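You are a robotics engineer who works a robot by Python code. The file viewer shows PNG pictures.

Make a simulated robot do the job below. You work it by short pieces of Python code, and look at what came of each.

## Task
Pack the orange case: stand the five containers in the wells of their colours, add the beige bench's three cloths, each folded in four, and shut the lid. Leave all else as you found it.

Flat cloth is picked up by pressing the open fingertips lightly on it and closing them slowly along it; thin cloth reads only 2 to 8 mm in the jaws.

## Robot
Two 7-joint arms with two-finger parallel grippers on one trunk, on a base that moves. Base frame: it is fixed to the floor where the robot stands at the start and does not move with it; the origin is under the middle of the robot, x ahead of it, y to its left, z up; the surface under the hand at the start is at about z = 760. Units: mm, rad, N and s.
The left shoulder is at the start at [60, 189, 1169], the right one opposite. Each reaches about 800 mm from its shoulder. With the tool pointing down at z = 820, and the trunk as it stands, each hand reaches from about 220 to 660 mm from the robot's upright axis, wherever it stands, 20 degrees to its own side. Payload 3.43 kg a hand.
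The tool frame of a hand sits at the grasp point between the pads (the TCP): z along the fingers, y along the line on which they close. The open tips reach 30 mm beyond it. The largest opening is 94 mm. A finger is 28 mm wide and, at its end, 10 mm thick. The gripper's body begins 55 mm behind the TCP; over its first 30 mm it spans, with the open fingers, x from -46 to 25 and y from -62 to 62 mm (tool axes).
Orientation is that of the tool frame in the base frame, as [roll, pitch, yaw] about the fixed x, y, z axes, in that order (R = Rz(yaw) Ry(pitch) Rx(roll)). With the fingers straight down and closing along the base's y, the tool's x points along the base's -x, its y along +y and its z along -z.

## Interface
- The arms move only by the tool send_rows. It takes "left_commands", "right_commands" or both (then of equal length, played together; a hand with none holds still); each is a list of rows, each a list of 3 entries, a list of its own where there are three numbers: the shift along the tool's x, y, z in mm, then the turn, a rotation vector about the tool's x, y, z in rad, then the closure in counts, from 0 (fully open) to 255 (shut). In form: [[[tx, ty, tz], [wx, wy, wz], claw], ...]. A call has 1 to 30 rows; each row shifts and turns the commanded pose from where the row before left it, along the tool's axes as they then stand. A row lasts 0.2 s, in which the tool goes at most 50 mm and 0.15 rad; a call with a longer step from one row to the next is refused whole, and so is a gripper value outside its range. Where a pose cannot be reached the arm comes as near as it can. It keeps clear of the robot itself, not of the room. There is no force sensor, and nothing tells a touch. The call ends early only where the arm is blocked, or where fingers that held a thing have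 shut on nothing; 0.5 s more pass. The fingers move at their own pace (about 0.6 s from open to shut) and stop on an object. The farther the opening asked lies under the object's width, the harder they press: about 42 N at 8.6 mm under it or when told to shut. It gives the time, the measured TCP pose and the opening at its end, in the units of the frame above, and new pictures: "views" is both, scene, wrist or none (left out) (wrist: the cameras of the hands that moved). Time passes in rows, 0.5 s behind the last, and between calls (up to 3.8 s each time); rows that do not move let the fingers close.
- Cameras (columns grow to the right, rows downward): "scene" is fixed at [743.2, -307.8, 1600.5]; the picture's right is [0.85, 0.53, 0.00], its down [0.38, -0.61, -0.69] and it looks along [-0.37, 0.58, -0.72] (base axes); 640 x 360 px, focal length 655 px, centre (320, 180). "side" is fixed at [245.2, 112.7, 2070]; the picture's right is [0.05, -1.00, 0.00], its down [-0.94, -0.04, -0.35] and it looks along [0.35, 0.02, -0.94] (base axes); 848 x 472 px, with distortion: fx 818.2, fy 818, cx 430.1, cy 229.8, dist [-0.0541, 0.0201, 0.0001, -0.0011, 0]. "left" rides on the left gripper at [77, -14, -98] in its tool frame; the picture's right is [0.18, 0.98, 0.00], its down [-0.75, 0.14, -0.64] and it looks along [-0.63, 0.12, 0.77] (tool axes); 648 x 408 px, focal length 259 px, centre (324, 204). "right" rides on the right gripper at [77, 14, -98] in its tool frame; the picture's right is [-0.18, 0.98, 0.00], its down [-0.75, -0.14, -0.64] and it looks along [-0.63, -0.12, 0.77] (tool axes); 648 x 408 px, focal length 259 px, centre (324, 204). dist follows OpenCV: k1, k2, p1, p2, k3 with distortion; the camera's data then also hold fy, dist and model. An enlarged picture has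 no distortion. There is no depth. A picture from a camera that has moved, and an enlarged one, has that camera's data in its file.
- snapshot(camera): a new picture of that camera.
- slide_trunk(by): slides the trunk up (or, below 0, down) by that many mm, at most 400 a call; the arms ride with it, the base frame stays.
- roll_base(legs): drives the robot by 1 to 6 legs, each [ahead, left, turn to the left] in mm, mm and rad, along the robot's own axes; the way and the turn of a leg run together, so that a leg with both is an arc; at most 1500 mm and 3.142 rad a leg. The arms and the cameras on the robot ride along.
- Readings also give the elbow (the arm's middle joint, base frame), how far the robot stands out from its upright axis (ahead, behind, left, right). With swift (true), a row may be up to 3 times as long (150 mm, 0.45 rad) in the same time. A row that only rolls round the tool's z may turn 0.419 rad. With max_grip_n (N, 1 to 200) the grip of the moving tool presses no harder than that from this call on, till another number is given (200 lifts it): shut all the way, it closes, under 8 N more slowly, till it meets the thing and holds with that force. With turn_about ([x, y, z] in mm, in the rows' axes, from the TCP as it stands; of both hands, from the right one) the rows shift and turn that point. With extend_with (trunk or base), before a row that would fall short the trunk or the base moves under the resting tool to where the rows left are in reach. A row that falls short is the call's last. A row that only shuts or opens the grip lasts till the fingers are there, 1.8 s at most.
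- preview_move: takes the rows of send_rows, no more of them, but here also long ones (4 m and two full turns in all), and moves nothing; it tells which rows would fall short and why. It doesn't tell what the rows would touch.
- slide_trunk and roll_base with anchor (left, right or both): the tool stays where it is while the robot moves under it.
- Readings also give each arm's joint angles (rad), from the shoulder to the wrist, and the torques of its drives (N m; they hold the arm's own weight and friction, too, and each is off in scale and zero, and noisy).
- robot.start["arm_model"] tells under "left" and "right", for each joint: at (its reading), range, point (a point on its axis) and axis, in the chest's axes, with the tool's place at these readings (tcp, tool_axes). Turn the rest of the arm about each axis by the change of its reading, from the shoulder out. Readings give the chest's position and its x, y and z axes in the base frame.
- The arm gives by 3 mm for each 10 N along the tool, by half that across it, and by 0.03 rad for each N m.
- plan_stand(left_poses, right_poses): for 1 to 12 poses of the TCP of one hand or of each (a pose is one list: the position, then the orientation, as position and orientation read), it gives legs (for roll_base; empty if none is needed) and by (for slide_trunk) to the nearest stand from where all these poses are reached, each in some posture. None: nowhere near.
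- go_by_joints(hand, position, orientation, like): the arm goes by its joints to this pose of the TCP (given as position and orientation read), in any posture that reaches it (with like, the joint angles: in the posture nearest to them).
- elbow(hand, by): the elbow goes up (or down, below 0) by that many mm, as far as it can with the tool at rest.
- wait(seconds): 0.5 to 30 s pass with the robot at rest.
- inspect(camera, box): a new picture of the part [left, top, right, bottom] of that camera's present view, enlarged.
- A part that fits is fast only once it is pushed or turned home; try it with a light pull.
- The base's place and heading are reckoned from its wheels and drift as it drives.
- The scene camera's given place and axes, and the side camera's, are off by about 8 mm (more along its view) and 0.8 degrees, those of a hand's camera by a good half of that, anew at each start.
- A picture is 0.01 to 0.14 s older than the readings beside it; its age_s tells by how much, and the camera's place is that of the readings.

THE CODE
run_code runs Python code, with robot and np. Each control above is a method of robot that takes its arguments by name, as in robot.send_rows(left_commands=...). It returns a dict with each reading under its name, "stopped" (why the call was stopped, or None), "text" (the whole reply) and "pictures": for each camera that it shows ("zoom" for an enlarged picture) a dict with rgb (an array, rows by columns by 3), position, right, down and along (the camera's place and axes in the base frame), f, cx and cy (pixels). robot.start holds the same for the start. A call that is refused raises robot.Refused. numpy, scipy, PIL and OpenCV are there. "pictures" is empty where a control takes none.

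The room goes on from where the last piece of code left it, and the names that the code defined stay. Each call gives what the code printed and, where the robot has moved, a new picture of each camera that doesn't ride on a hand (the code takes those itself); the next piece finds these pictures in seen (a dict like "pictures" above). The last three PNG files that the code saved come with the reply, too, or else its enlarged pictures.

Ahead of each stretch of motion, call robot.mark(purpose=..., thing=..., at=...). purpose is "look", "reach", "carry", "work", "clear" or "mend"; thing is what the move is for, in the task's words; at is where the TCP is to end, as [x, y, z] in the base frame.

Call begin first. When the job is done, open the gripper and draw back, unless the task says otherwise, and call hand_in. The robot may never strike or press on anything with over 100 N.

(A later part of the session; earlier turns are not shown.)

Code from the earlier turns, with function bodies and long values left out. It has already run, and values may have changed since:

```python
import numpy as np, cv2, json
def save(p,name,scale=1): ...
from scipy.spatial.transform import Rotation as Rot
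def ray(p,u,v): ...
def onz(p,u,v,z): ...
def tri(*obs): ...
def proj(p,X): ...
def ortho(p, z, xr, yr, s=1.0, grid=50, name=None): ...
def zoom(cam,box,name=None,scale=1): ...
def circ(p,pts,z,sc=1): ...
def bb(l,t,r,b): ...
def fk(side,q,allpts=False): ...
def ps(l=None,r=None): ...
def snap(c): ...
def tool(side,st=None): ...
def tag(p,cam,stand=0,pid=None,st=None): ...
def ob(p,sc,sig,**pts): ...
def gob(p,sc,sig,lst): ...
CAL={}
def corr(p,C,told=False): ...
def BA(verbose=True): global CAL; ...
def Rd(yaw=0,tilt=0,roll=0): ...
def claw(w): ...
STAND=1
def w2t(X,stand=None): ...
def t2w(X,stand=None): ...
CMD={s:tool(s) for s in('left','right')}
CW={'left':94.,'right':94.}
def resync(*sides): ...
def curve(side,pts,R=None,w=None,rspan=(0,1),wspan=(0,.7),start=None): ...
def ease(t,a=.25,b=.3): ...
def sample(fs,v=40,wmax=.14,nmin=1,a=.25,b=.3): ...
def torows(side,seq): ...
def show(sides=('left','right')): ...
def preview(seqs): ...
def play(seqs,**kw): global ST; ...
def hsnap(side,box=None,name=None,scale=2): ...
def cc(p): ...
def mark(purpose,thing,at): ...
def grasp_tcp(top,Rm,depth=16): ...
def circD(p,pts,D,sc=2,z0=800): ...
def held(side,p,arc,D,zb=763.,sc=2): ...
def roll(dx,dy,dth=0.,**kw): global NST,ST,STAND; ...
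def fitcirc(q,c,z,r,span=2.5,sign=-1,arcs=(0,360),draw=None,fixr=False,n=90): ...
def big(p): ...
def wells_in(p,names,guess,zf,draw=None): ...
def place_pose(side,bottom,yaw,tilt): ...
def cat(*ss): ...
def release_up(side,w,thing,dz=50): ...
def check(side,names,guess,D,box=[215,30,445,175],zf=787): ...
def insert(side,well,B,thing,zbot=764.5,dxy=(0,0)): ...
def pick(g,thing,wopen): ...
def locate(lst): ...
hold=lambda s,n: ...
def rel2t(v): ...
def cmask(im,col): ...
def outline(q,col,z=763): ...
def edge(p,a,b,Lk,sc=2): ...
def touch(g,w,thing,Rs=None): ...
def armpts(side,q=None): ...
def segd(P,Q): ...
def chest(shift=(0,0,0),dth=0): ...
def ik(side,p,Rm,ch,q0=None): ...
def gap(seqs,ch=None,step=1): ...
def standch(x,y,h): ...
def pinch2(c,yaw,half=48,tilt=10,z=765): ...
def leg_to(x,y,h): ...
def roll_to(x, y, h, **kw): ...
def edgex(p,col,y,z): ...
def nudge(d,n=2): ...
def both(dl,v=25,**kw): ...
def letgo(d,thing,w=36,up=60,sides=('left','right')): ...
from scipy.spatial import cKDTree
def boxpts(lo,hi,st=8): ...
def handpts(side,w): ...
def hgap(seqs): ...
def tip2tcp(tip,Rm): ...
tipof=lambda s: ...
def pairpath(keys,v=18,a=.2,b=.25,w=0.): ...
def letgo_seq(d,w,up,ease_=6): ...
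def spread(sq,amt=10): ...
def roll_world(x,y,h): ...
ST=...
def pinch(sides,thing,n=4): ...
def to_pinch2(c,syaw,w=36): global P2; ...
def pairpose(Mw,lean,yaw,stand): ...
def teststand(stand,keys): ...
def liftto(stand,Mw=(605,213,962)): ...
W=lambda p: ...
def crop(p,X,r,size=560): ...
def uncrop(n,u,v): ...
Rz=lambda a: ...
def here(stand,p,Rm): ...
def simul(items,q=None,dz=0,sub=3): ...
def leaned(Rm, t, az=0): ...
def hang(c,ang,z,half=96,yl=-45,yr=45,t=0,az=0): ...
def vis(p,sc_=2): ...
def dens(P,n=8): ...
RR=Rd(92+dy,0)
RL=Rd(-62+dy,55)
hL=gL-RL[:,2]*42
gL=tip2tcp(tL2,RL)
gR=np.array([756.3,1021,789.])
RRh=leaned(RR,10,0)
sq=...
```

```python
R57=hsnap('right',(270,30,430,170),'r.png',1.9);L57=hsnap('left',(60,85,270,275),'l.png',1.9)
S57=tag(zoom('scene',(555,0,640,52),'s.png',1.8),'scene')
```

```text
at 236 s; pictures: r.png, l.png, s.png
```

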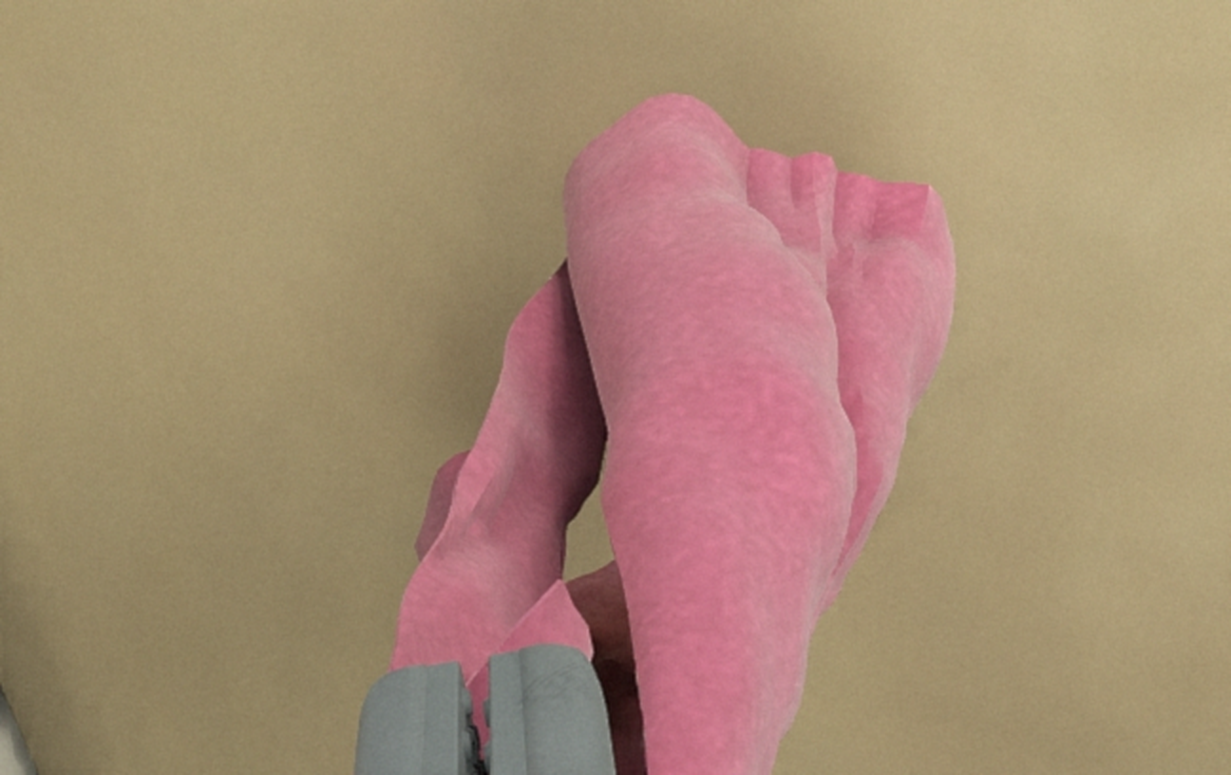

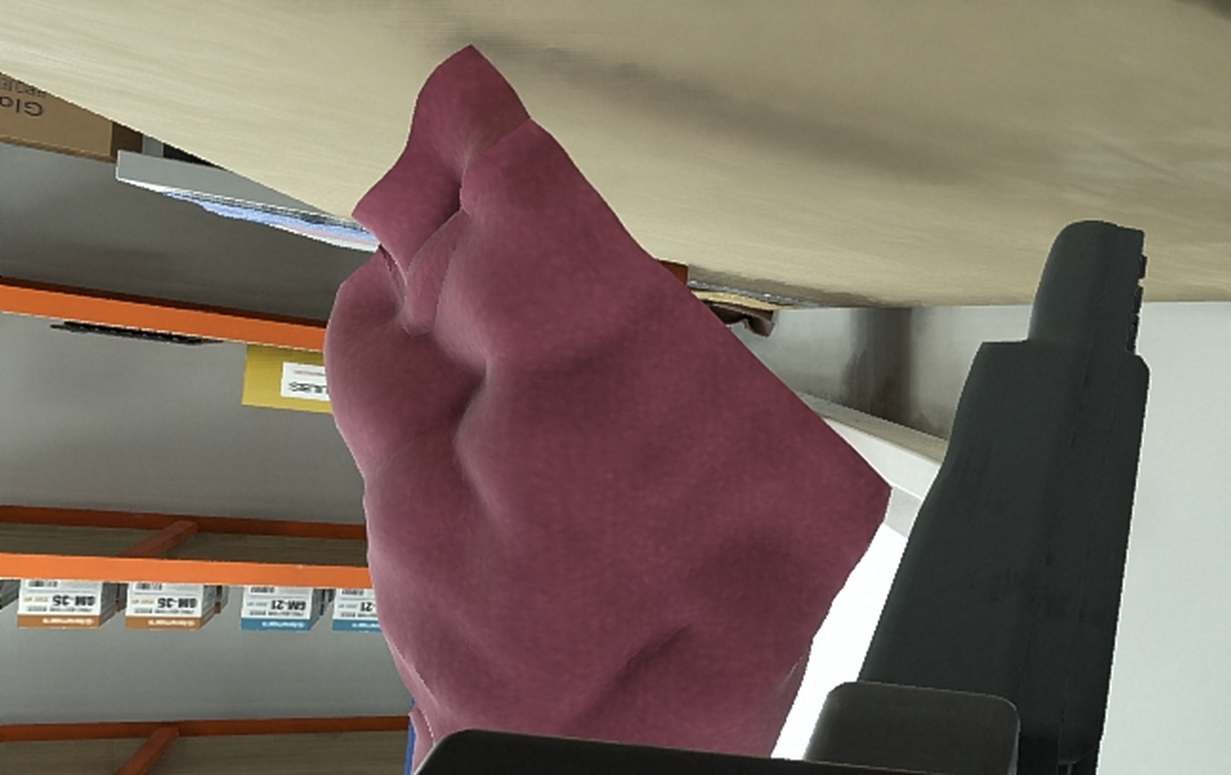

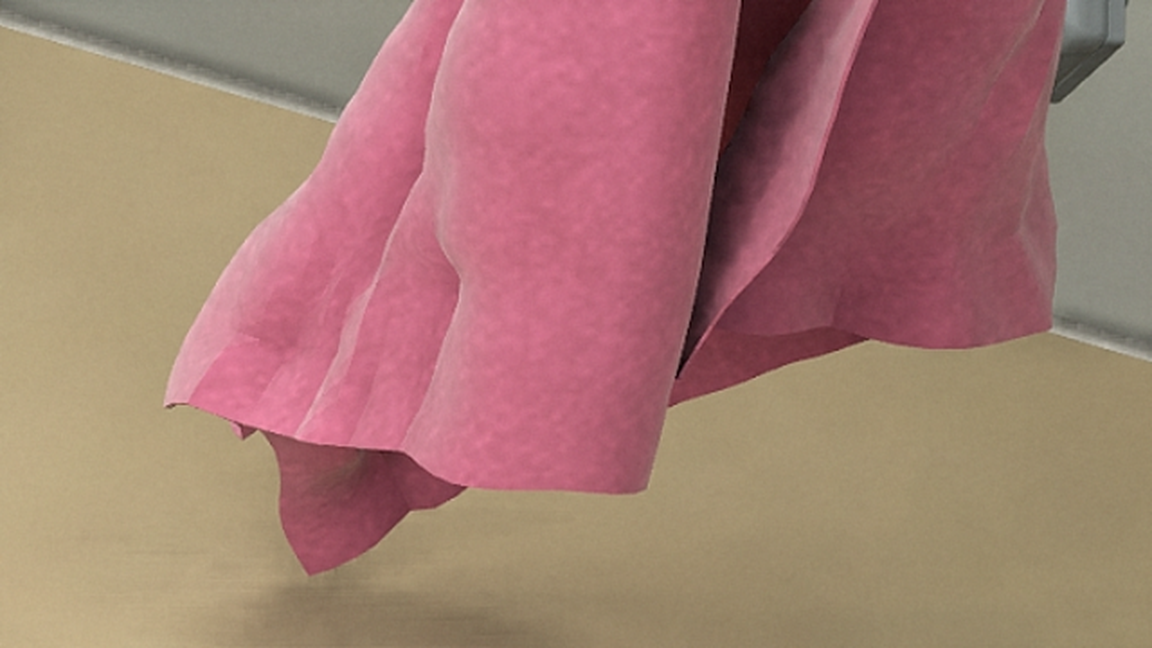

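```python
print('tips',t2w(tipof('right')))
print('k3',tri((W(L57),470/1.9,45/1.9),(W(S57),310/1.8,575/1.8)))
print('far lobe fold',tri((W(L57),891/1.9,490/1.9),(W(S57),1052/1.8,328/1.8),(W(R57),420/1.9,540/1.9)))
print('near fold',tri((W(L57),336/1.9,290/1.9),(W(S57),165/1.8,405/1.8),(W(R57),932/1.9,186/1.9)))
def match(qa,A,qb,B,zr=(1040,770),tol=2.5):
    T=cKDTree(dens(B,20));out=[]
    for u,v in A:
        o,d=ray(qa,u,v);ts=np.linspace((zr[0]-o[2])/d[2],(zr[1]-o[2])/d[2],541);P=o+ts[:,None]*d
        dd=T.query(proj(qb,P))[0]*((P-qb['position'])@qb['along'])/qb['f'];ii=[i for i in range(541) if dd[i]<tol and dd[i]==dd[max(0,i-15):i+16].min()]
        print([(P[i].round().tolist(),round(dd[i],1)) for i in ii])
print('far edge');match(W(S57),np.array([(878,0),(845,80),(812,190),(770,265),(722,315),(695,355),(678,380)])/1.8,W(R57),np.array([(392,665),(403,600),(440,535),(460,480),(500,385),(512,325),(567,260),(600,222)])/1.9)
print('near hem');match(W(S57),np.array([(170,404),(300,440),(405,452),(440,480),(520,490),(600,492),(646,490)])/1.8,W(R57),np.array([(932,186),(835,170),(820,153),(748,148),(705,100),(665,93),(620,120),(572,165),(566,210)])/1.9)
print('far hem');match(W(S57),np.array([(722,330),(780,335),(835,328),(880,342),(950,349),(1010,340)])/1.8,W(R57),np.array([(420,555),(418,530),(438,472),(468,450),(520,380),(570,280)])/1.9)
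```

```text
tips [ 621.64  950.71 1045.46]
k3 (array([ 584.22, 1014.93,  761.18]), [1.3, 1.3])
far lobe fold (array([ 683.05, 1009.48,  850.28]), [2.2, 1.0, 1.5])
near fold (array([560.6 , 952.44, 819.51]), [2.6, 3.6, 3.1])
far edge
[([643.0, 951.0, 928.0], np.float64(0.3))]
[([643.0, 950.0, 914.0], np.float64(0.1))]
[([644.0, 949.0, 896.0], np.float64(0.1))]
[([665.0, 672.0, 1040.0], np.float64(-245.5)), ([642.0, 948.0, 882.0], np.float64(0.4))]
[([663.0, 657.0, 1040.0], np.float64(-257.9)), ([639.0, 945.0, 873.0], np.float64(0.4))]
[([663.0, 647.0, 1040.0], np.float64(-267.3)), ([637.0, 945.0, 865.0], np.float64(0.3))]
[([663.0, 640.0, 1040.0], np.float64(-273.1)), ([636.0, 945.0, 860.0], np.float64(0.1))]
near hem
[([612.0, 601.0, 1040.0], np.float64(-318.8))]
[([628.0, 602.0, 1040.0], np.float64(-317.1)), ([583.0, 942.0, 831.0], np.float64(0.3))]
[([639.0, 607.0, 1040.0], np.float64(-312.5)), ([601.0, 934.0, 839.0], np.float64(0.3))]
[([644.0, 603.0, 1040.0], np.float64(-316.5)), ([608.0, 925.0, 842.0], np.float64(0.2))]
[([653.0, 606.0, 1040.0], np.float64(-313.7)), ([621.0, 923.0, 846.0], np.float64(0.3))]
[([661.0, 611.0, 1040.0], np.float64(-309.5)), ([632.0, 929.0, 846.0], np.float64(0.2))]
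[([666.0, 615.0, 1040.0], np.float64(-306.5)), ([638.0, 937.0, 844.0], np.float64(0.1))]
far hem
[([664.0, 654.0, 1040.0], np.float64(-262.4)), ([639.0, 952.0, 866.0], np.float64(0.4))]
[([670.0, 657.0, 1040.0], np.float64(-261.4)), ([646.0, 963.0, 862.0], np.float64(0.2))]
[([676.0, 662.0, 1040.0], np.float64(-258.0)), ([653.0, 972.0, 861.0], np.float64(0.4))]
[([681.0, 662.0, 1040.0], np.float64(-259.7)), ([660.0, 980.0, 857.0], np.float64(0.3))]
[([689.0, 665.0, 1040.0], np.float64(-259.2)), ([670.0, 988.0, 854.0], np.float64(0.3))]
[([695.0, 671.0, 1040.0], np.float64(-255.6)), ([677.0, 998.0, 853.0], np.float64(0.3))]
at 236 s; pictures: none, as the robot has not moved
```

```python
SN=(*t2w(np.r_[ST['robot x, y, heading'][:2],0])[:2],ST['robot x, y, heading'][2]+CAL['st_%s'%STAND][2]);print(SN)
f=Rd(-62,58)[:,2];G=np.array([579,981,918.])
it=[(SN,{'left':(t2w(tipof('left')),Rd(-62,55)),'right':((622,951,1045),leaned(Rd(92),10))}),
    (SN,{'left':(G-f*190,Rd(-62,58)),'right':((610,970,1070),leaned(Rd(10),6))}),
    (SN,{'left':(G-f*100,Rd(-62,58)),'right':((600,985,1070),leaned(Rd(-75),2))}),
    (SN,{'left':(G,Rd(-62,58)),'right':((600,985,1070),leaned(Rd(-75),2))}),
    (SN,{'left':((530,1040,960),Rd(-45,35)),'right':((650,970,1055),leaned(Rd(-130),10,25))}),
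    (SN,{'left':((505,1060,1030),Rd(-26,8)),'right':((690,970,1010),leaned(Rd(-185),15,55))}),
    (SN,{'left':((535,1110,1010),Rd(-26,5)),'right':((720,1020,990),leaned(Rd(-185),15,55))}),
    (SN,{'left':((470,960,870),Rd(-26,0)),'right':((655,870,860),leaned(Rd(-190),10,90))}),
    (SN,{'left':((535,1090,765),Rd(-26,0)),'right':((710,985,765),leaned(Rd(-190),10,90))})]
simul(it,sub=4);
```

```text
(np.float64(154.42128026173532), np.float64(1098.340040036889), np.float64(0.0036141914545973902))
gap 377 err 0 [ 0.2   0.94  0.85  1.07  1.65  0.91 -2.8 ] [-0.11  0.13  0.51  1.66 -0.03  0.67 -1.47]
gap 342 err 0 [ 0.06 -0.16  0.98  2.14  1.89  0.95 -2.95] [-0.16  0.12  0.46  1.62 -0.02  0.83  0.01]
gap 288 err 0 [-0.23  0.03  1.12  1.85  2.21  0.92 -3.  ] [-0.2   0.15  0.45  1.58 -0.01  0.92  1.52]
gap 233 err 0 [-0.45  0.33  1.11  1.5   2.41  0.86 -2.99] [-0.2   0.15  0.45  1.58 -0.01  0.92  1.52]
gap 248 err 0 [-0.6  -0.06  0.98  1.86  2.72  0.26 -2.88] [-0.11  0.22  0.46  1.53  0.08  0.76  2.33]
gap 185 err 28 [-0.74  0.45 -0.22  2.28  2.86 -0.47 -2.61] [-0.02  0.75 -0.21  1.79  0.34  0.68  3.  ]
gap 191 err 36 [-0.58  0.52 -0.22  2.28  2.86 -0.45 -2.77] [-0.1   0.87 -0.22  1.68  0.4   0.65  3.  ]
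gap 131 err 31 [-0.95  1.   -0.22  1.99  2.86 -0.34 -2.38] [ 0.18  1.06 -0.14  1.72  0.33  0.56  2.85]
gap 144 err 24 [-0.57  1.26 -0.22  1.99  2.86 -0.1  -2.75] [-0.05  1.43 -0.22  1.39  0.41  0.54  3.  ]
at 236 s; pictures: none, as the robot has not moved
```

```python
RG=Rd(-50,82);f=RG[:,2];G=np.array([600,980,918.]);RT=leaned(Rd(-63),3)
pp,Rp=here(SN,tip2tcp(G-f*110,RG),RG)
for q3 in(.1,.4,.8):
    q=np.array([-.2,.3,q3,2.,-.6,-1.3,0.])
    for _ in range(3): q,er,pts=ik('left',pp,Rp,chest(),q)
    print(q,round(er,1))
    if q3==.4: qL=q.copy()
qc=np.array(ST['left_joint angles']);c,A=chest()
for a in np.linspace(0,1,9):
    T=fk('left',qc+(qL-qc)*a);p=c+A@T[:3,3];Rm=A@T[:3,:3];P=p+handpts('left',20)@Rm.T
    print(t2w(p+30*Rm[:,2]).round(),'f',Rm[:,2].round(1),'low',P[:,2].min().round(),'to cloth axis',np.linalg.norm(P[:,:2]-w2t([621,985,0])[:2],axis=1).min().round())
rt=((621,985,1070),RT)
it=[(SN,{'left':(G-f*110,RG),'right':rt}),(SN,{'left':(G,RG),'right':rt}),
    (SN,{'left':((555,1030,945),Rd(-42,55)),'right':((660,975,1060),leaned(Rd(-115),8,25))}),
    (SN,{'left':((535,1060,1000),Rd(-36,25)),'right':((690,965,1030),leaned(Rd(-160),12,45))}),
    (SN,{'left':((540,1075,1030),Rd(-35,5)),'right':((705,960,1010),leaned(Rd(-185),15,55))}),
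    (SN,{'left':((575,1125,1010),Rd(-35,0)),'right':((740,1010,990),leaned(Rd(-185),15,55))}),
    (SN,{'left':((490,985,870),Rd(-35,0)),'right':((650,870,860),leaned(Rd(-190),10,90))}),
    (SN,{'left':((570,1100,765),Rd(-35,0)),'right':((725,975,765),leaned(Rd(-190),10,90))})]
simul(it,q={'left':qL.copy(),'right':np.array([-.2,.15,.45,1.58,0,.9,1.3])},sub=4);
```

```text
[-0.26  0.9   0.75  2.03 -0.64 -1.87 -0.31] 0.0
[-0.26  0.79  0.91  1.92 -0.63 -1.82 -0.28] 0.0
[-0.26  0.64  1.12  1.78 -0.62 -1.76 -0.23] 0.0
[ 681. 1191.  807.] f [ 0.3 -0.7 -0.6] low 792.0 to cloth axis 195.0
[ 599. 1216.  737.] f [ 0.1 -0.5 -0.9] low 727.0 to cloth axis 214.0
[ 546. 1267.  703.] f [-0.  -0.2 -1. ] low 699.0 to cloth axis 261.0
[ 538. 1314.  700.] f [ 0.1  0.1 -1. ] low 697.0 to cloth axis 275.0
[ 564. 1326.  716.] f [ 0.3  0.2 -0.9] low 709.0 to cloth axis 269.0
[ 598. 1290.  747.] f [ 0.6  0.1 -0.8] low 734.0 to cloth axis 256.0
[ 610. 1216.  791.] f [ 0.7 -0.2 -0.7] low 773.0 to cloth axis 210.0
[ 585. 1129.  853.] f [ 0.7 -0.5 -0.4] low 811.0 to cloth axis 132.0
[ 530. 1063.  933.] f [ 0.6 -0.8 -0.1] low 849.0 to cloth axis 117.0
gap 272 err 0 [-0.26  0.79  0.91  1.92 -0.63 -1.82 -0.28] [-0.19  0.21  0.43  1.52 -0.01  0.93  1.3 ]
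gap 223 err 0 [-0.5   0.89  0.72  1.7  -0.37 -1.59 -0.06] [-0.19  0.21  0.43  1.52 -0.01  0.93  1.3 ]
gap 228 err 0 [-0.58  0.47  0.6   2.17 -0.15 -1.06 -0.02] [-0.12  0.28  0.43  1.45  0.06  0.85  2.1 ]
gap 236 err 0 [-0.61  0.39 -0.01  2.35 -0.33 -0.02  0.31] [-0.05  0.4   0.43  1.38  0.2   0.79  2.71]
gap 192 err 0 [-0.58  0.48 -0.13  2.06  0.    0.64 -0.04] [-0.    0.7  -0.03  1.62  0.32  0.72  3.  ]
gap 193 err 19 [-0.42  0.59 -0.13  1.96 -0.    0.73 -0.19] [-0.07  0.92 -0.22  1.57  0.38  0.71  3.  ]
gap 164 err 7 [-0.83  0.89 -0.02  1.85 -0.    0.41  0.22] [ 0.18  1.04 -0.12  1.73  0.34  0.54  2.84]
gap 174 err 17 [-0.48  1.15  0.05  1.71 -0.    0.23 -0.13] [-0.02  1.46 -0.22  1.3   0.39  0.6   3.  ]
at 236 s; pictures: none, as the robot has not moved
```

```python
from scipy.spatial.transform import Slerp
from scipy.interpolate import PchipInterpolator
def tR_(Rm): return Rz(-CAL['st_%s'%STAND][2])@Rm
def spline(side,keys,ts=None,w=None):
    """keys: (world tip, world R); smooth path of tip and orientation from the commanded pose"""
    T=np.array([tipof(side)]+[w2t(k[0]) for k in keys]);Rs=[CMD[side][1]]+[tR_(k[1]) for k in keys]
    ts=np.linspace(0,1,len(T)) if ts is None else np.array(ts,float)
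    Qs=[Rot.from_matrix(r).as_quat() for r in Rs]
    for i in range(1,len(Qs)):
        if Qs[i]@Qs[i-1]<0:Qs[i]=-Qs[i]
    from scipy.interpolate import CubicSpline
    fp=PchipInterpolator(ts,T) if len(T)>2 else CubicSpline(ts,T);fq=CubicSpline(ts,np.array(Qs),bc_type='natural');w0=CW[side];w1=w0 if w is None else w
    def f(s):
        Rm=Rot.from_quat(fq(s)).as_matrix();return fp(s)-30*Rm[:,2],Rm,w0+(w1-w0)*min(1,s/.7)
    return f
RG=Rd(-52,76);f=RG[:,2];G=np.array([619,981,918.]);RT=leaned(Rd(-65),6)
fl=spline('left',[((650,1215,880),Rd(-50,22)),((590,1215,915),Rd(-25,3)),((560,1160,925),Rd(-22,40)),(G-f*100,RG)],w=16)
fr=spline('right',[((630,962,1068),leaned(Rd(40),9)),((637,975,1071),leaned(Rd(-12),7)),((640,985,1070),RT)])
sq=sample({'left':fl,'right':fr},v=30,a=.15,b=.2)
gap(sq,step=3);hgap(sq);preview(sq)
print([int((p+handpts('left',w)@Rm.T)[:,2].min()) for p,Rm,w in sq['left']])
print([int(np.linalg.norm((p+handpts('left',w)@Rm.T)[:,:2]-r[0][:2],axis=1).min()) for (p,Rm,w),r in zip(sq['left'],sq['right'])])
```

```text
arm gap 377 377 334 284 263 275 273 271 279 280 q [-0.24, 0.63, 0.87, 1.92, -0.65, -1.56, -0.18] [-0.19, 0.23, 0.43, 1.49, -0.03, 0.89, 1.34]
hand gap 300 293 284 272 261 250 237 213 192 175 163 157 157 159 160 157 152 159 173 177 184 178 167 157 150 145 142
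case gap 580 582 587 593 602 611 621 631 631 633 635 638 641 645 644 644 644 644 646 648 650 654 655 655 655 656 656
27 rows: every row is in reach
[798, 807, 819, 834, 848, 860, 871, 881, 889, 897, 904, 910, 913, 915, 915, 915, 915, 915, 916, 916, 918, 904, 893, 884, 878, 874, 872]
[228, 230, 231, 232, 233, 233, 232, 226, 218, 210, 205, 201, 200, 199, 197, 195, 194, 187, 176, 165, 152, 140, 128, 119, 111, 105, 101]
at 236 s; pictures: scene, side
```

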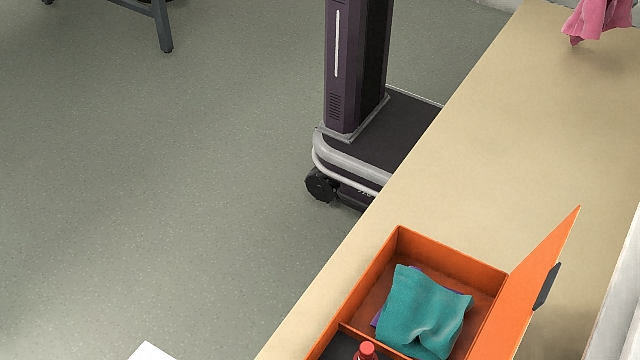

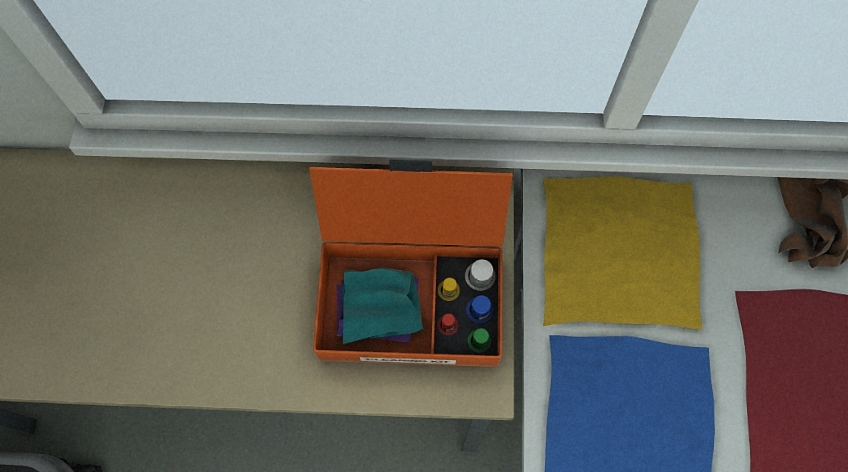

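```python
mark('reach','pink cloth',w2t(G-30*f));play(sq)
R58=hsnap('right',None,'r.png',1.7);L58=hsnap('left',None,'l.png',2)
S58=tag(zoom('scene',(520,0,640,80),'s.png',1.6),'scene')
```

```text
left [ 572.4 1076.1  949.6] err [ 0.56 -2.64  0.15] rot [2.18 2.9  1.14] w 15.6 q [-0.25, 0.742, 0.709, 2.032, -0.637, -1.597, -0.206] tq [0.35, -9.37, -4.97, -0.08, -0.23, -1.21, -0.03]
right [ 661.8  975.5 1099.5] err [-0.41 -2.95 -0.34] rot [ 0.41 -0.51 -3.39] w 1.5 q [-0.18, 0.232, 0.424, 1.501, -0.024, 0.881, 1.333] tq [0.09, -15.38, -10.45, -4.22, 0.02, -0.12, 0.04]
t 243.1 chest [187.7, 1115.6, 1164.9] stopped None
at 243 s; pictures: scene, side, r.png, l.png, s.png
```

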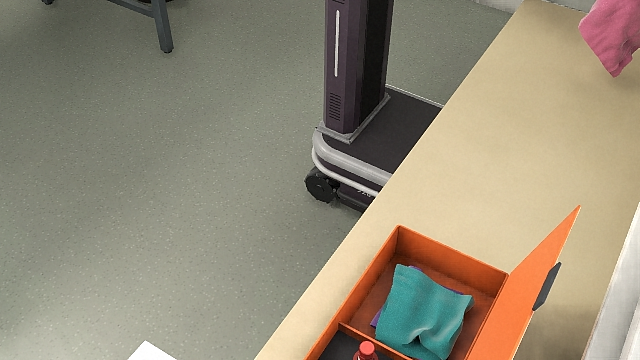

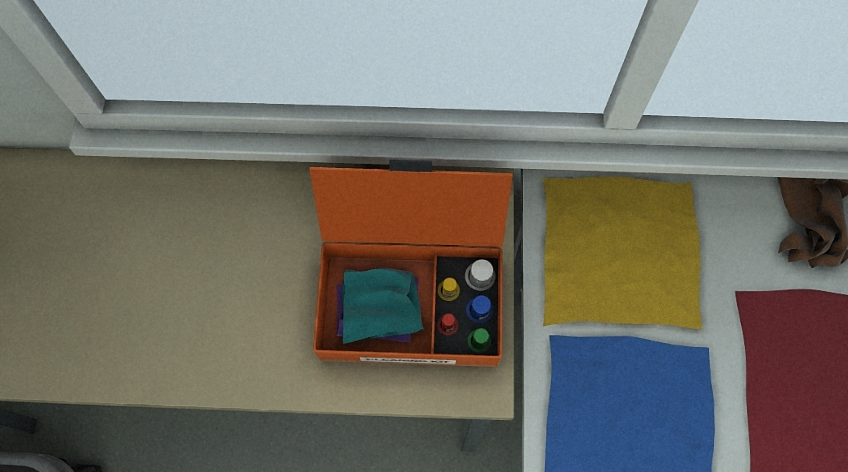

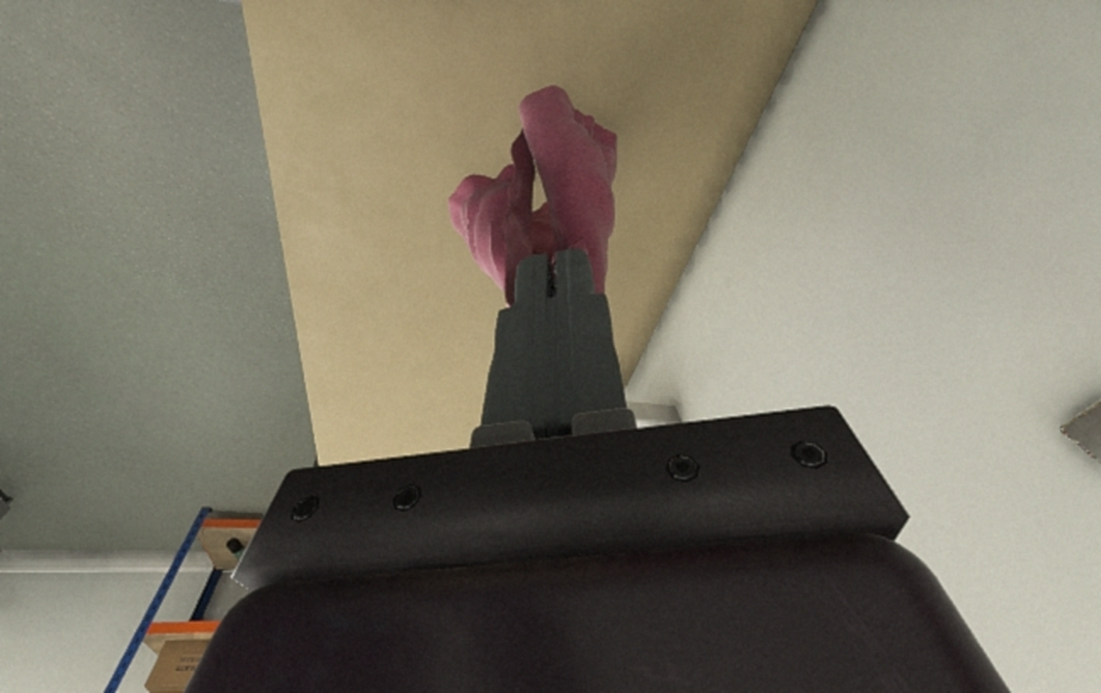

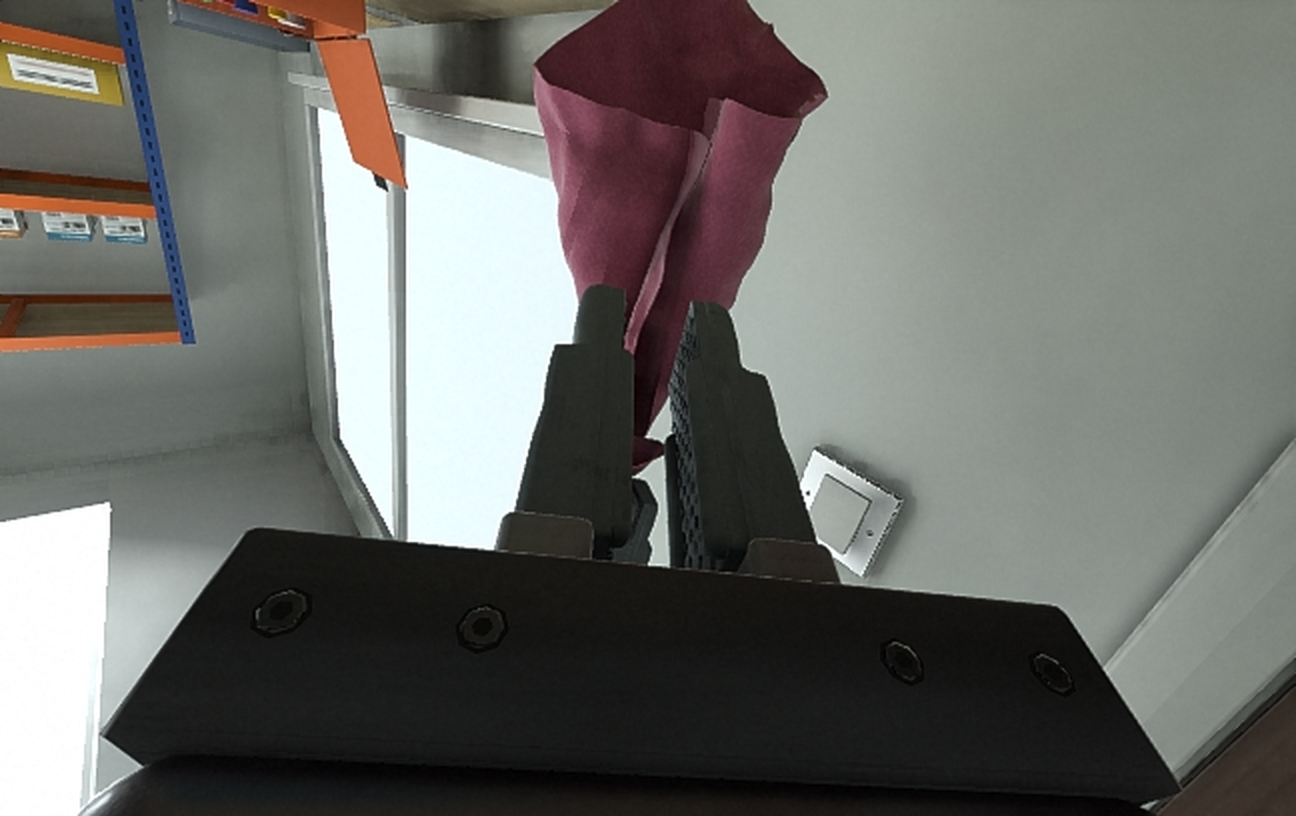

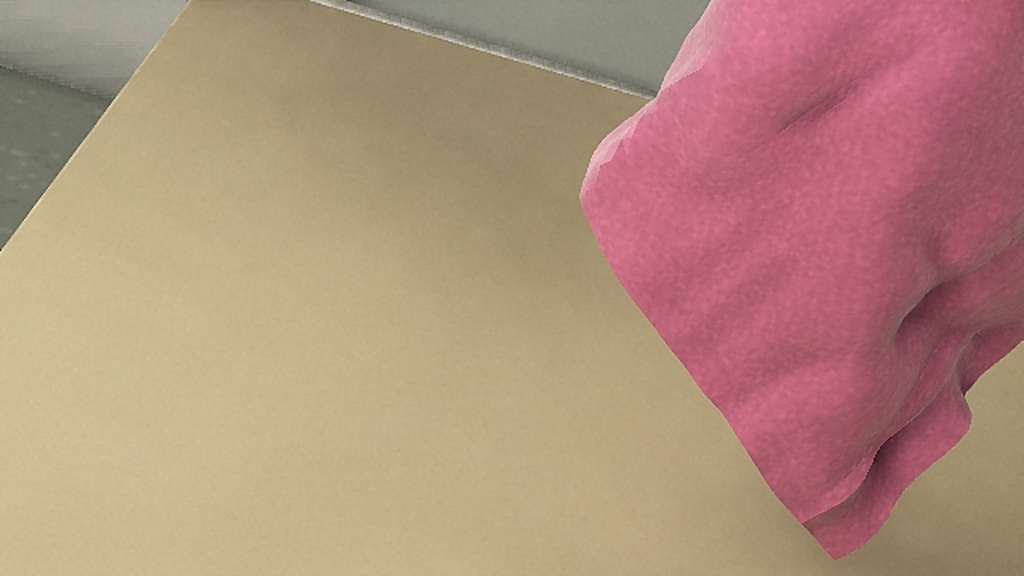

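```python
R59=hsnap('right',(250,40,380,150),'r.png',1.9);L59=hsnap('left',(270,30,410,190),'l.png',2.2)
```

```text
at 243 s; pictures: r.png, l.png
```

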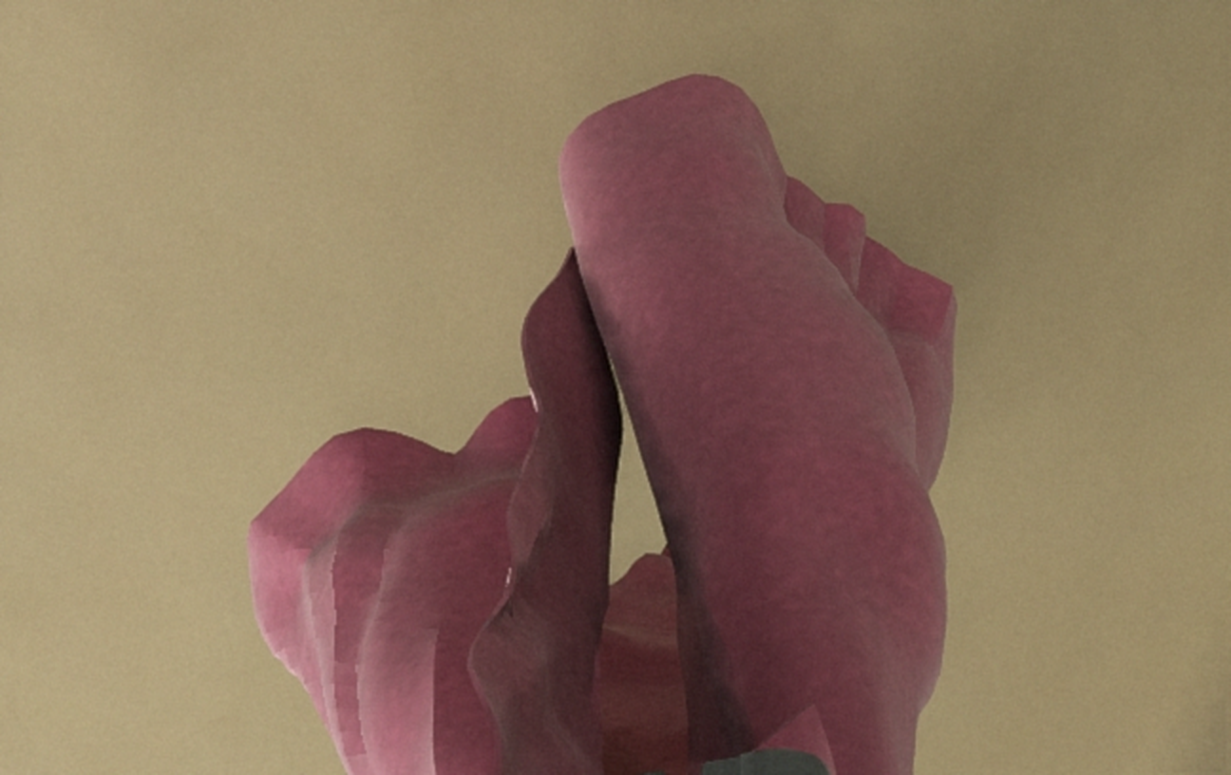

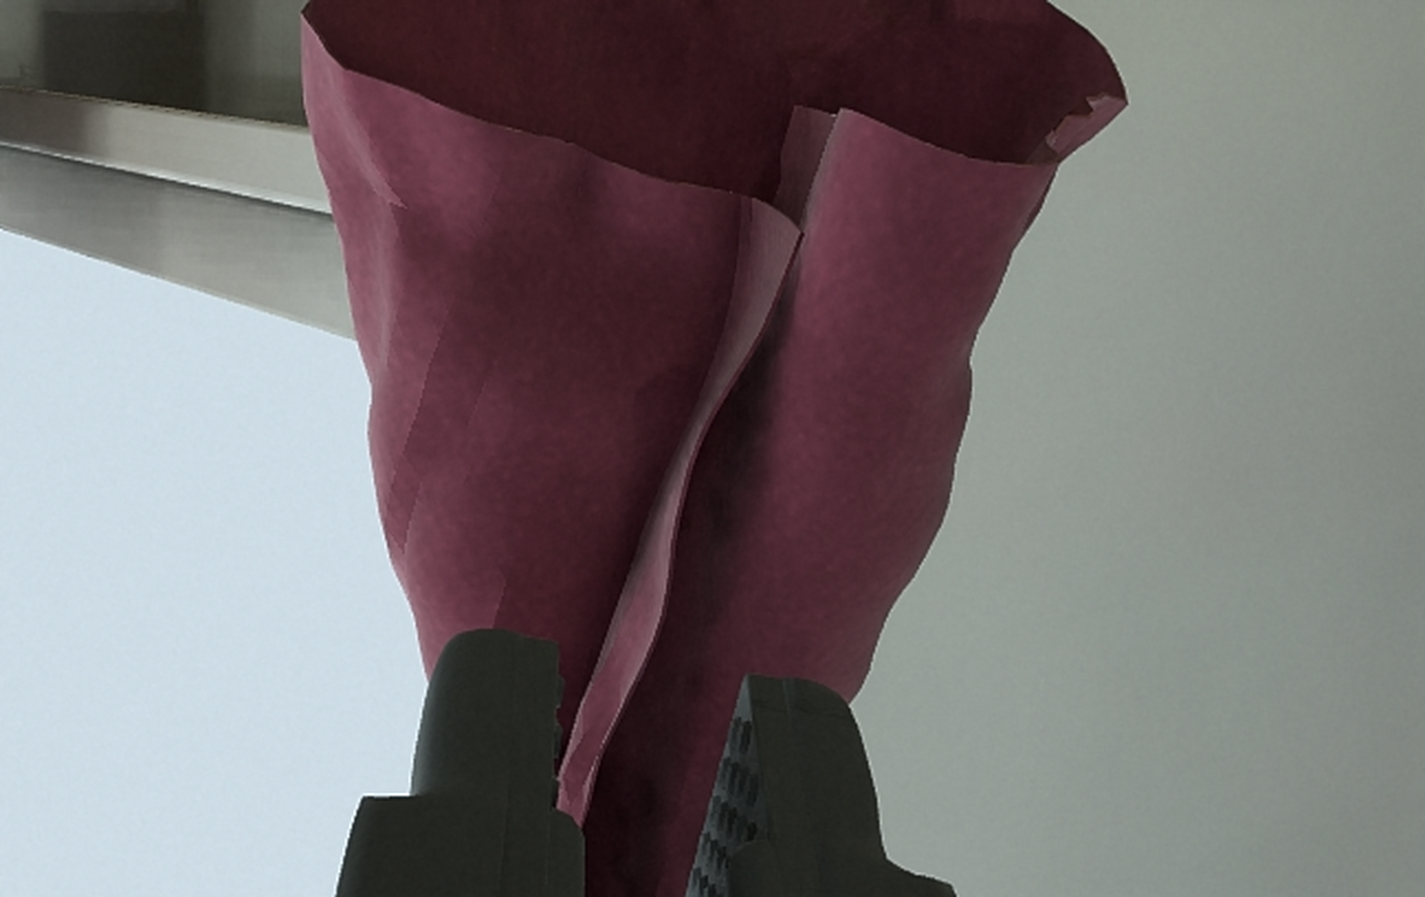

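```python
ql,qr=cc(L59),cc(R59)
K2,e=tri((ql,802/2.2,235/2.2),(qr,573/1.9,247/1.9));print('k2',K2,e)
p,Rm=tool('left');tp=p+30*Rm[:,2];print('in hand frame',Rm.T@(K2-tp),Rm)
def match2(qa,A,qb,B,dr=(150,330),tol=3.):
    T=cKDTree(dens(B,20));out=[]
    for u,v in A:
        o,d=ray(qa,u,v);P=o+np.linspace(*dr,721)[:,None]*d
        dd=T.query(proj(qb,P))[0]*abs((P-qb['position'])@qb['along'])/qb['f'];ii=[i for i in range(721) if dd[i]<tol and dd[i]==dd[max(0,i-20):i+21].min()]
        print([(P[i].round().tolist(),'hand',(Rm.T@(P[i]-tp)).round().tolist(),round(float(dd[i]),1)) for i in ii])
print('edge');match2(ql,np.array([(802,235),(775,295),(745,360),(712,415),(688,480),(674,550),(665,615),(635,690)])/2.2,qr,np.array([(573,247),(555,280),(530,305),(521,345),(530,385),(540,415),(525,470),(508,520),(512,585),(475,640),(470,680),(500,740)])/1.9)
print('hem');match2(ql,np.array([(750,197),(680,183),(575,143),(500,126),(345,68),(302,10)])/2.2,qr,np.array([(573,247),(590,300),(575,370),(520,397),(490,412),(460,453),(415,443),(365,428),(330,438),(252,520),(250,560)])/1.9)
print('other lobe hem');match2(ql,np.array([(840,108),(900,137),(970,158),(1030,163),(1060,158)])/2.2,qr,np.array([(585,280),(562,190),(565,140),(600,108),(660,85),(700,73),(740,85),(765,130)])/1.9)
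```

```text
k2 [664.27 980.25 888.41] [0.9, 0.9]
in hand frame [ 27.12  20.23 112.22] [[-0.14  0.82  0.56]
 [ 0.2   0.57 -0.79]
 [-0.97 -0.   -0.25]]
edge
[([665.0, 981.0, 888.0], 'hand', [27.0, 21.0, 112.0], 1.9)]
[([662.0, 981.0, 897.0], 'hand', [19.0, 19.0, 109.0], 0.1)]
[([660.0, 979.0, 906.0], 'hand', [10.0, 16.0, 106.0], 0.1)]
[([657.0, 978.0, 914.0], 'hand', [3.0, 13.0, 103.0], 0.1)]
[([655.0, 977.0, 924.0], 'hand', [-7.0, 11.0, 101.0], 0.1)]
[([654.0, 978.0, 935.0], 'hand', [-17.0, 11.0, 97.0], 0.1)]
[([654.0, 980.0, 944.0], 'hand', [-26.0, 11.0, 93.0], 0.0)]
[([655.0, 974.0, 958.0], 'hand', [-41.0, 9.0, 95.0], 0.1)]
hem
[([668.0, 965.0, 884.0], 'hand', [28.0, 14.0, 127.0], 0.2)]
[([662.0, 956.0, 884.0], 'hand', [27.0, 4.0, 131.0], 0.1)]
[([651.0, 942.0, 881.0], 'hand', [28.0, -13.0, 137.0], 0.2)]
[([636.0, 944.0, 882.0], 'hand', [30.0, -24.0, 127.0], 0.2)]
[([619.0, 927.0, 878.0], 'hand', [33.0, -48.0, 132.0], 0.1)]
[([616.0, 918.0, 871.0], 'hand', [38.0, -56.0, 139.0], 0.1)]
other lobe hem
[([662.0, 986.0, 873.0], 'hand', [44.0, 22.0, 110.0], 0.1)]
[([665.0, 996.0, 875.0], 'hand', [43.0, 30.0, 103.0], 0.1)]
[([674.0, 1001.0, 876.0], 'hand', [42.0, 40.0, 104.0], 0.2)]
[([682.0, 1004.0, 874.0], 'hand', [43.0, 49.0, 107.0], 0.0), ([691.0, 997.0, 873.0], 'hand', [41.0, 52.0, 118.0], 1.9)]
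[([688.0, 1005.0, 873.0], 'hand', [44.0, 54.0, 110.0], 1.3)]
at 243 s; pictures: none, as the robot has not moved
```

```python
RG2=tR_(Rd(-53,88));f2=RG2[:,2];off=np.array([-.5,2.6,0])
e1=np.array([654,978,935.]);t1=e1-2.5*RG2[:,1]*np.sign(RG2[0,1])+13*f2+off;g1=t1-30*f2
sq=sample({'left':curve('left',[g1-f2*45,g1],RG2,14,rspan=(0,.6))},v=14,b=.45)
gap(sq,step=3);hgap(sq);preview(sq)
mark('reach','pink cloth',g1);play(sq)
R60=hsnap('right',(250,20,400,150),'r.png',1.9);L60=hsnap('left',(250,20,410,230),'l.png',2.2)
```

```text
arm gap 271 257 239 228 227 q [-0.42, 1.0, 0.58, 1.65, -0.51, -1.61, -0.04] [-0.19, 0.24, 0.42, 1.49, -0.03, 0.89, 1.34]
hand gap 140 135 130 125 121 119 119 118 112 109 107
case gap 656 656 656 656 656 656 656 656 656 656 656
11 rows: every row is in reach
left [640.9 991.2 933.8] err [-1.03 -2.09 -1.79] rot [-1.05  1.29  0.48] w 15.6 q [-0.429, 0.995, 0.595, 1.632, -0.499, -1.607, -0.038] tq [0.23, -11.43, -6.89, -1.48, -0.01, -1.23, -0.01]
t 246.6 chest [187.7, 1115.5, 1165.0] stopped None
at 247 s; pictures: scene, side, r.png, l.png
```

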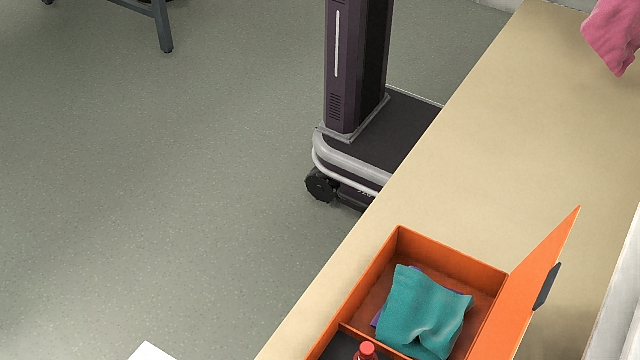

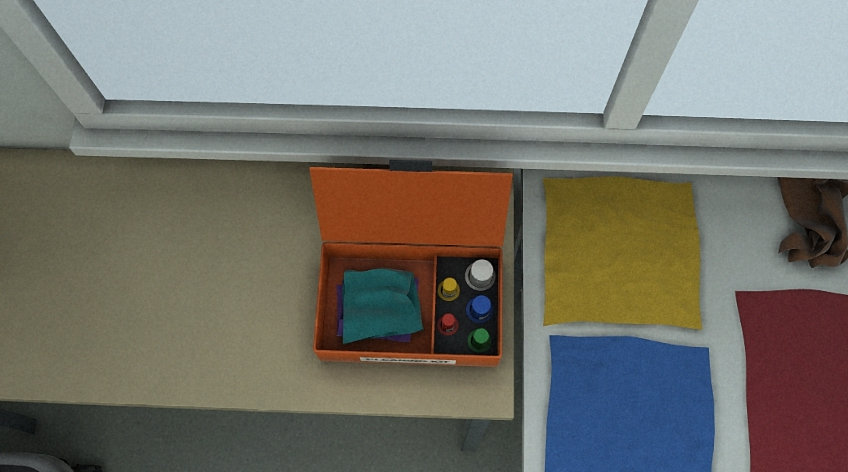

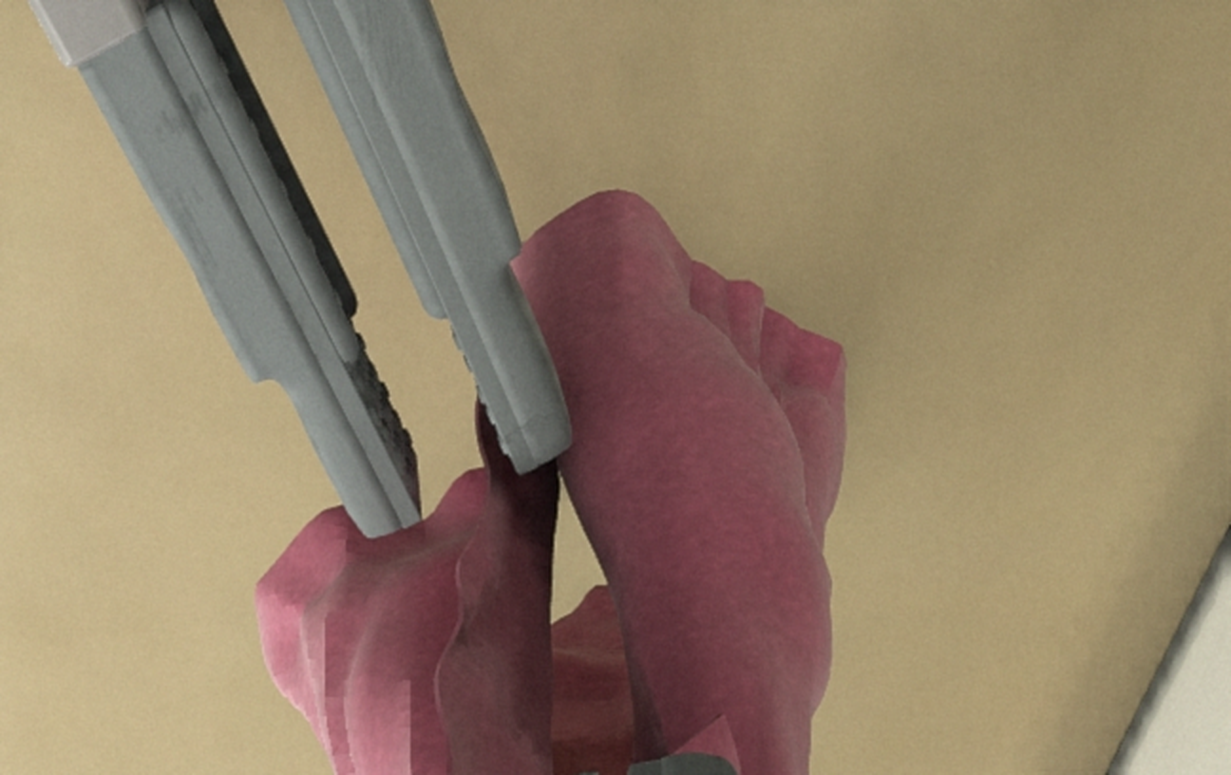

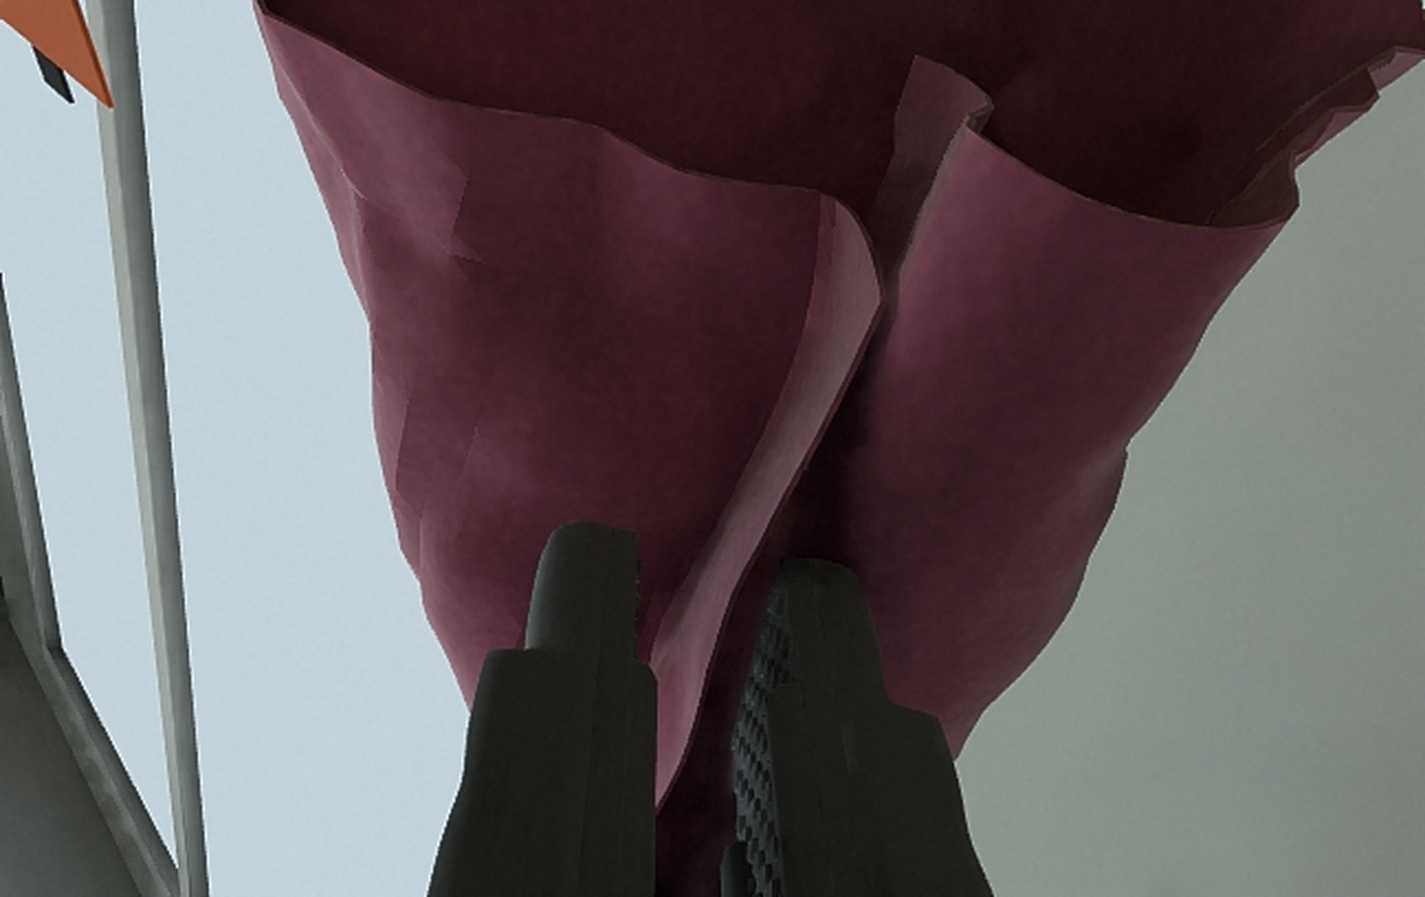

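```python
ql,qr=cc(L60),cc(R60);p,Rm=tool('left');tp=p+30*Rm[:,2]
for P in[(-14,7.8,0),(-14,-7.8,0)]: print((proj(qr,tp+Rm@np.array(P))[0]*1.9).round())
match2(ql,np.array([(882,300),(860,365),(815,445),(770,525),(730,600),(710,690),(690,755),(660,805)])/2.2,qr,np.array([(520,335),(490,370),(478,405),(480,440),(487,475),(485,500),(458,570),(460,620),(437,680),(445,750)])/1.9,dr=(100,200),tol=5)
print('lobe',tri((ql,1283/2.2,222/2.2),(qr,625/1.9,190/1.9)), 'before ~',tri((cc(L59),1050/2.2,162/2.2),(cc(R59),705/1.9,73/1.9)))
print('far fold',tri((ql,262/2.2,10/2.2),(qr,258/1.9,585/1.9)),tri((cc(L59),302/2.2,10/2.2),(cc(R59),252/1.9,520/1.9)))
print('k2 old',proj(ql,K2)*2.2)
```

```text
[536. 491.]
[449. 531.]
[([663.0, 977.0, 888.0], 'hand', [45.0, 10.0, -4.0], 0.2)]
[([662.0, 977.0, 894.0], 'hand', [39.0, 10.0, -5.0], 0.2)]
[([659.0, 977.0, 902.0], 'hand', [31.0, 7.0, -7.0], 0.0)]
[([657.0, 975.0, 912.0], 'hand', [21.0, 4.0, -7.0], 0.1)]
[([655.0, 973.0, 922.0], 'hand', [11.0, 2.0, -7.0], 0.1)]
[([655.0, 974.0, 934.0], 'hand', [-1.0, 2.0, -8.0], 0.1)]
[([656.0, 972.0, 946.0], 'hand', [-13.0, 2.0, -6.0], 0.0)]
[([655.0, 969.0, 956.0], 'hand', [-23.0, -0.0, -5.0], 0.1)]
lobe (array([ 680.75, 1002.6 ,  872.94]), [0.3, 0.3]) before ~ (array([ 682.32, 1005.69,  874.12]), [1.6, 1.6])
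far fold (array([620.28, 918.47, 877.73]), [2.1, 2.1]) (array([615.07, 920.23, 871.53]), [0.7, 0.7])
k2 old [[912.75 319.15]]
at 247 s; pictures: none, as the robot has not moved
```

```python
Rm=CMD['left'][1];g2=CMD['left'][0]+Rm@np.array([13,1.5,12])
sq=sample({'left':curve('left',[CMD['left'][0]+Rm@np.array([4,0,8]),g2],None,12.3)},v=5)
mark('reach','pink cloth',g2);play(sq)
R61=hsnap('right',(250,20,400,150),'r.png',1.9);L61=hsnap('left',(250,40,410,250),'l.png',2.2)
```

```text
left [648.4 982.6 920.3] err [-1.22 -1.96 -1.88] rot [0.11 3.07 0.5 ] w 12.6 q [-0.442, 1.051, 0.576, 1.569, -0.485, -1.583, -0.024] tq [0.33, -12.25, -6.49, -1.08, -0.03, -1.27, -0.05]
t 248.3 chest [187.8, 1115.4, 1165.0] stopped None
at 249 s; pictures: scene, side, r.png, l.png
```

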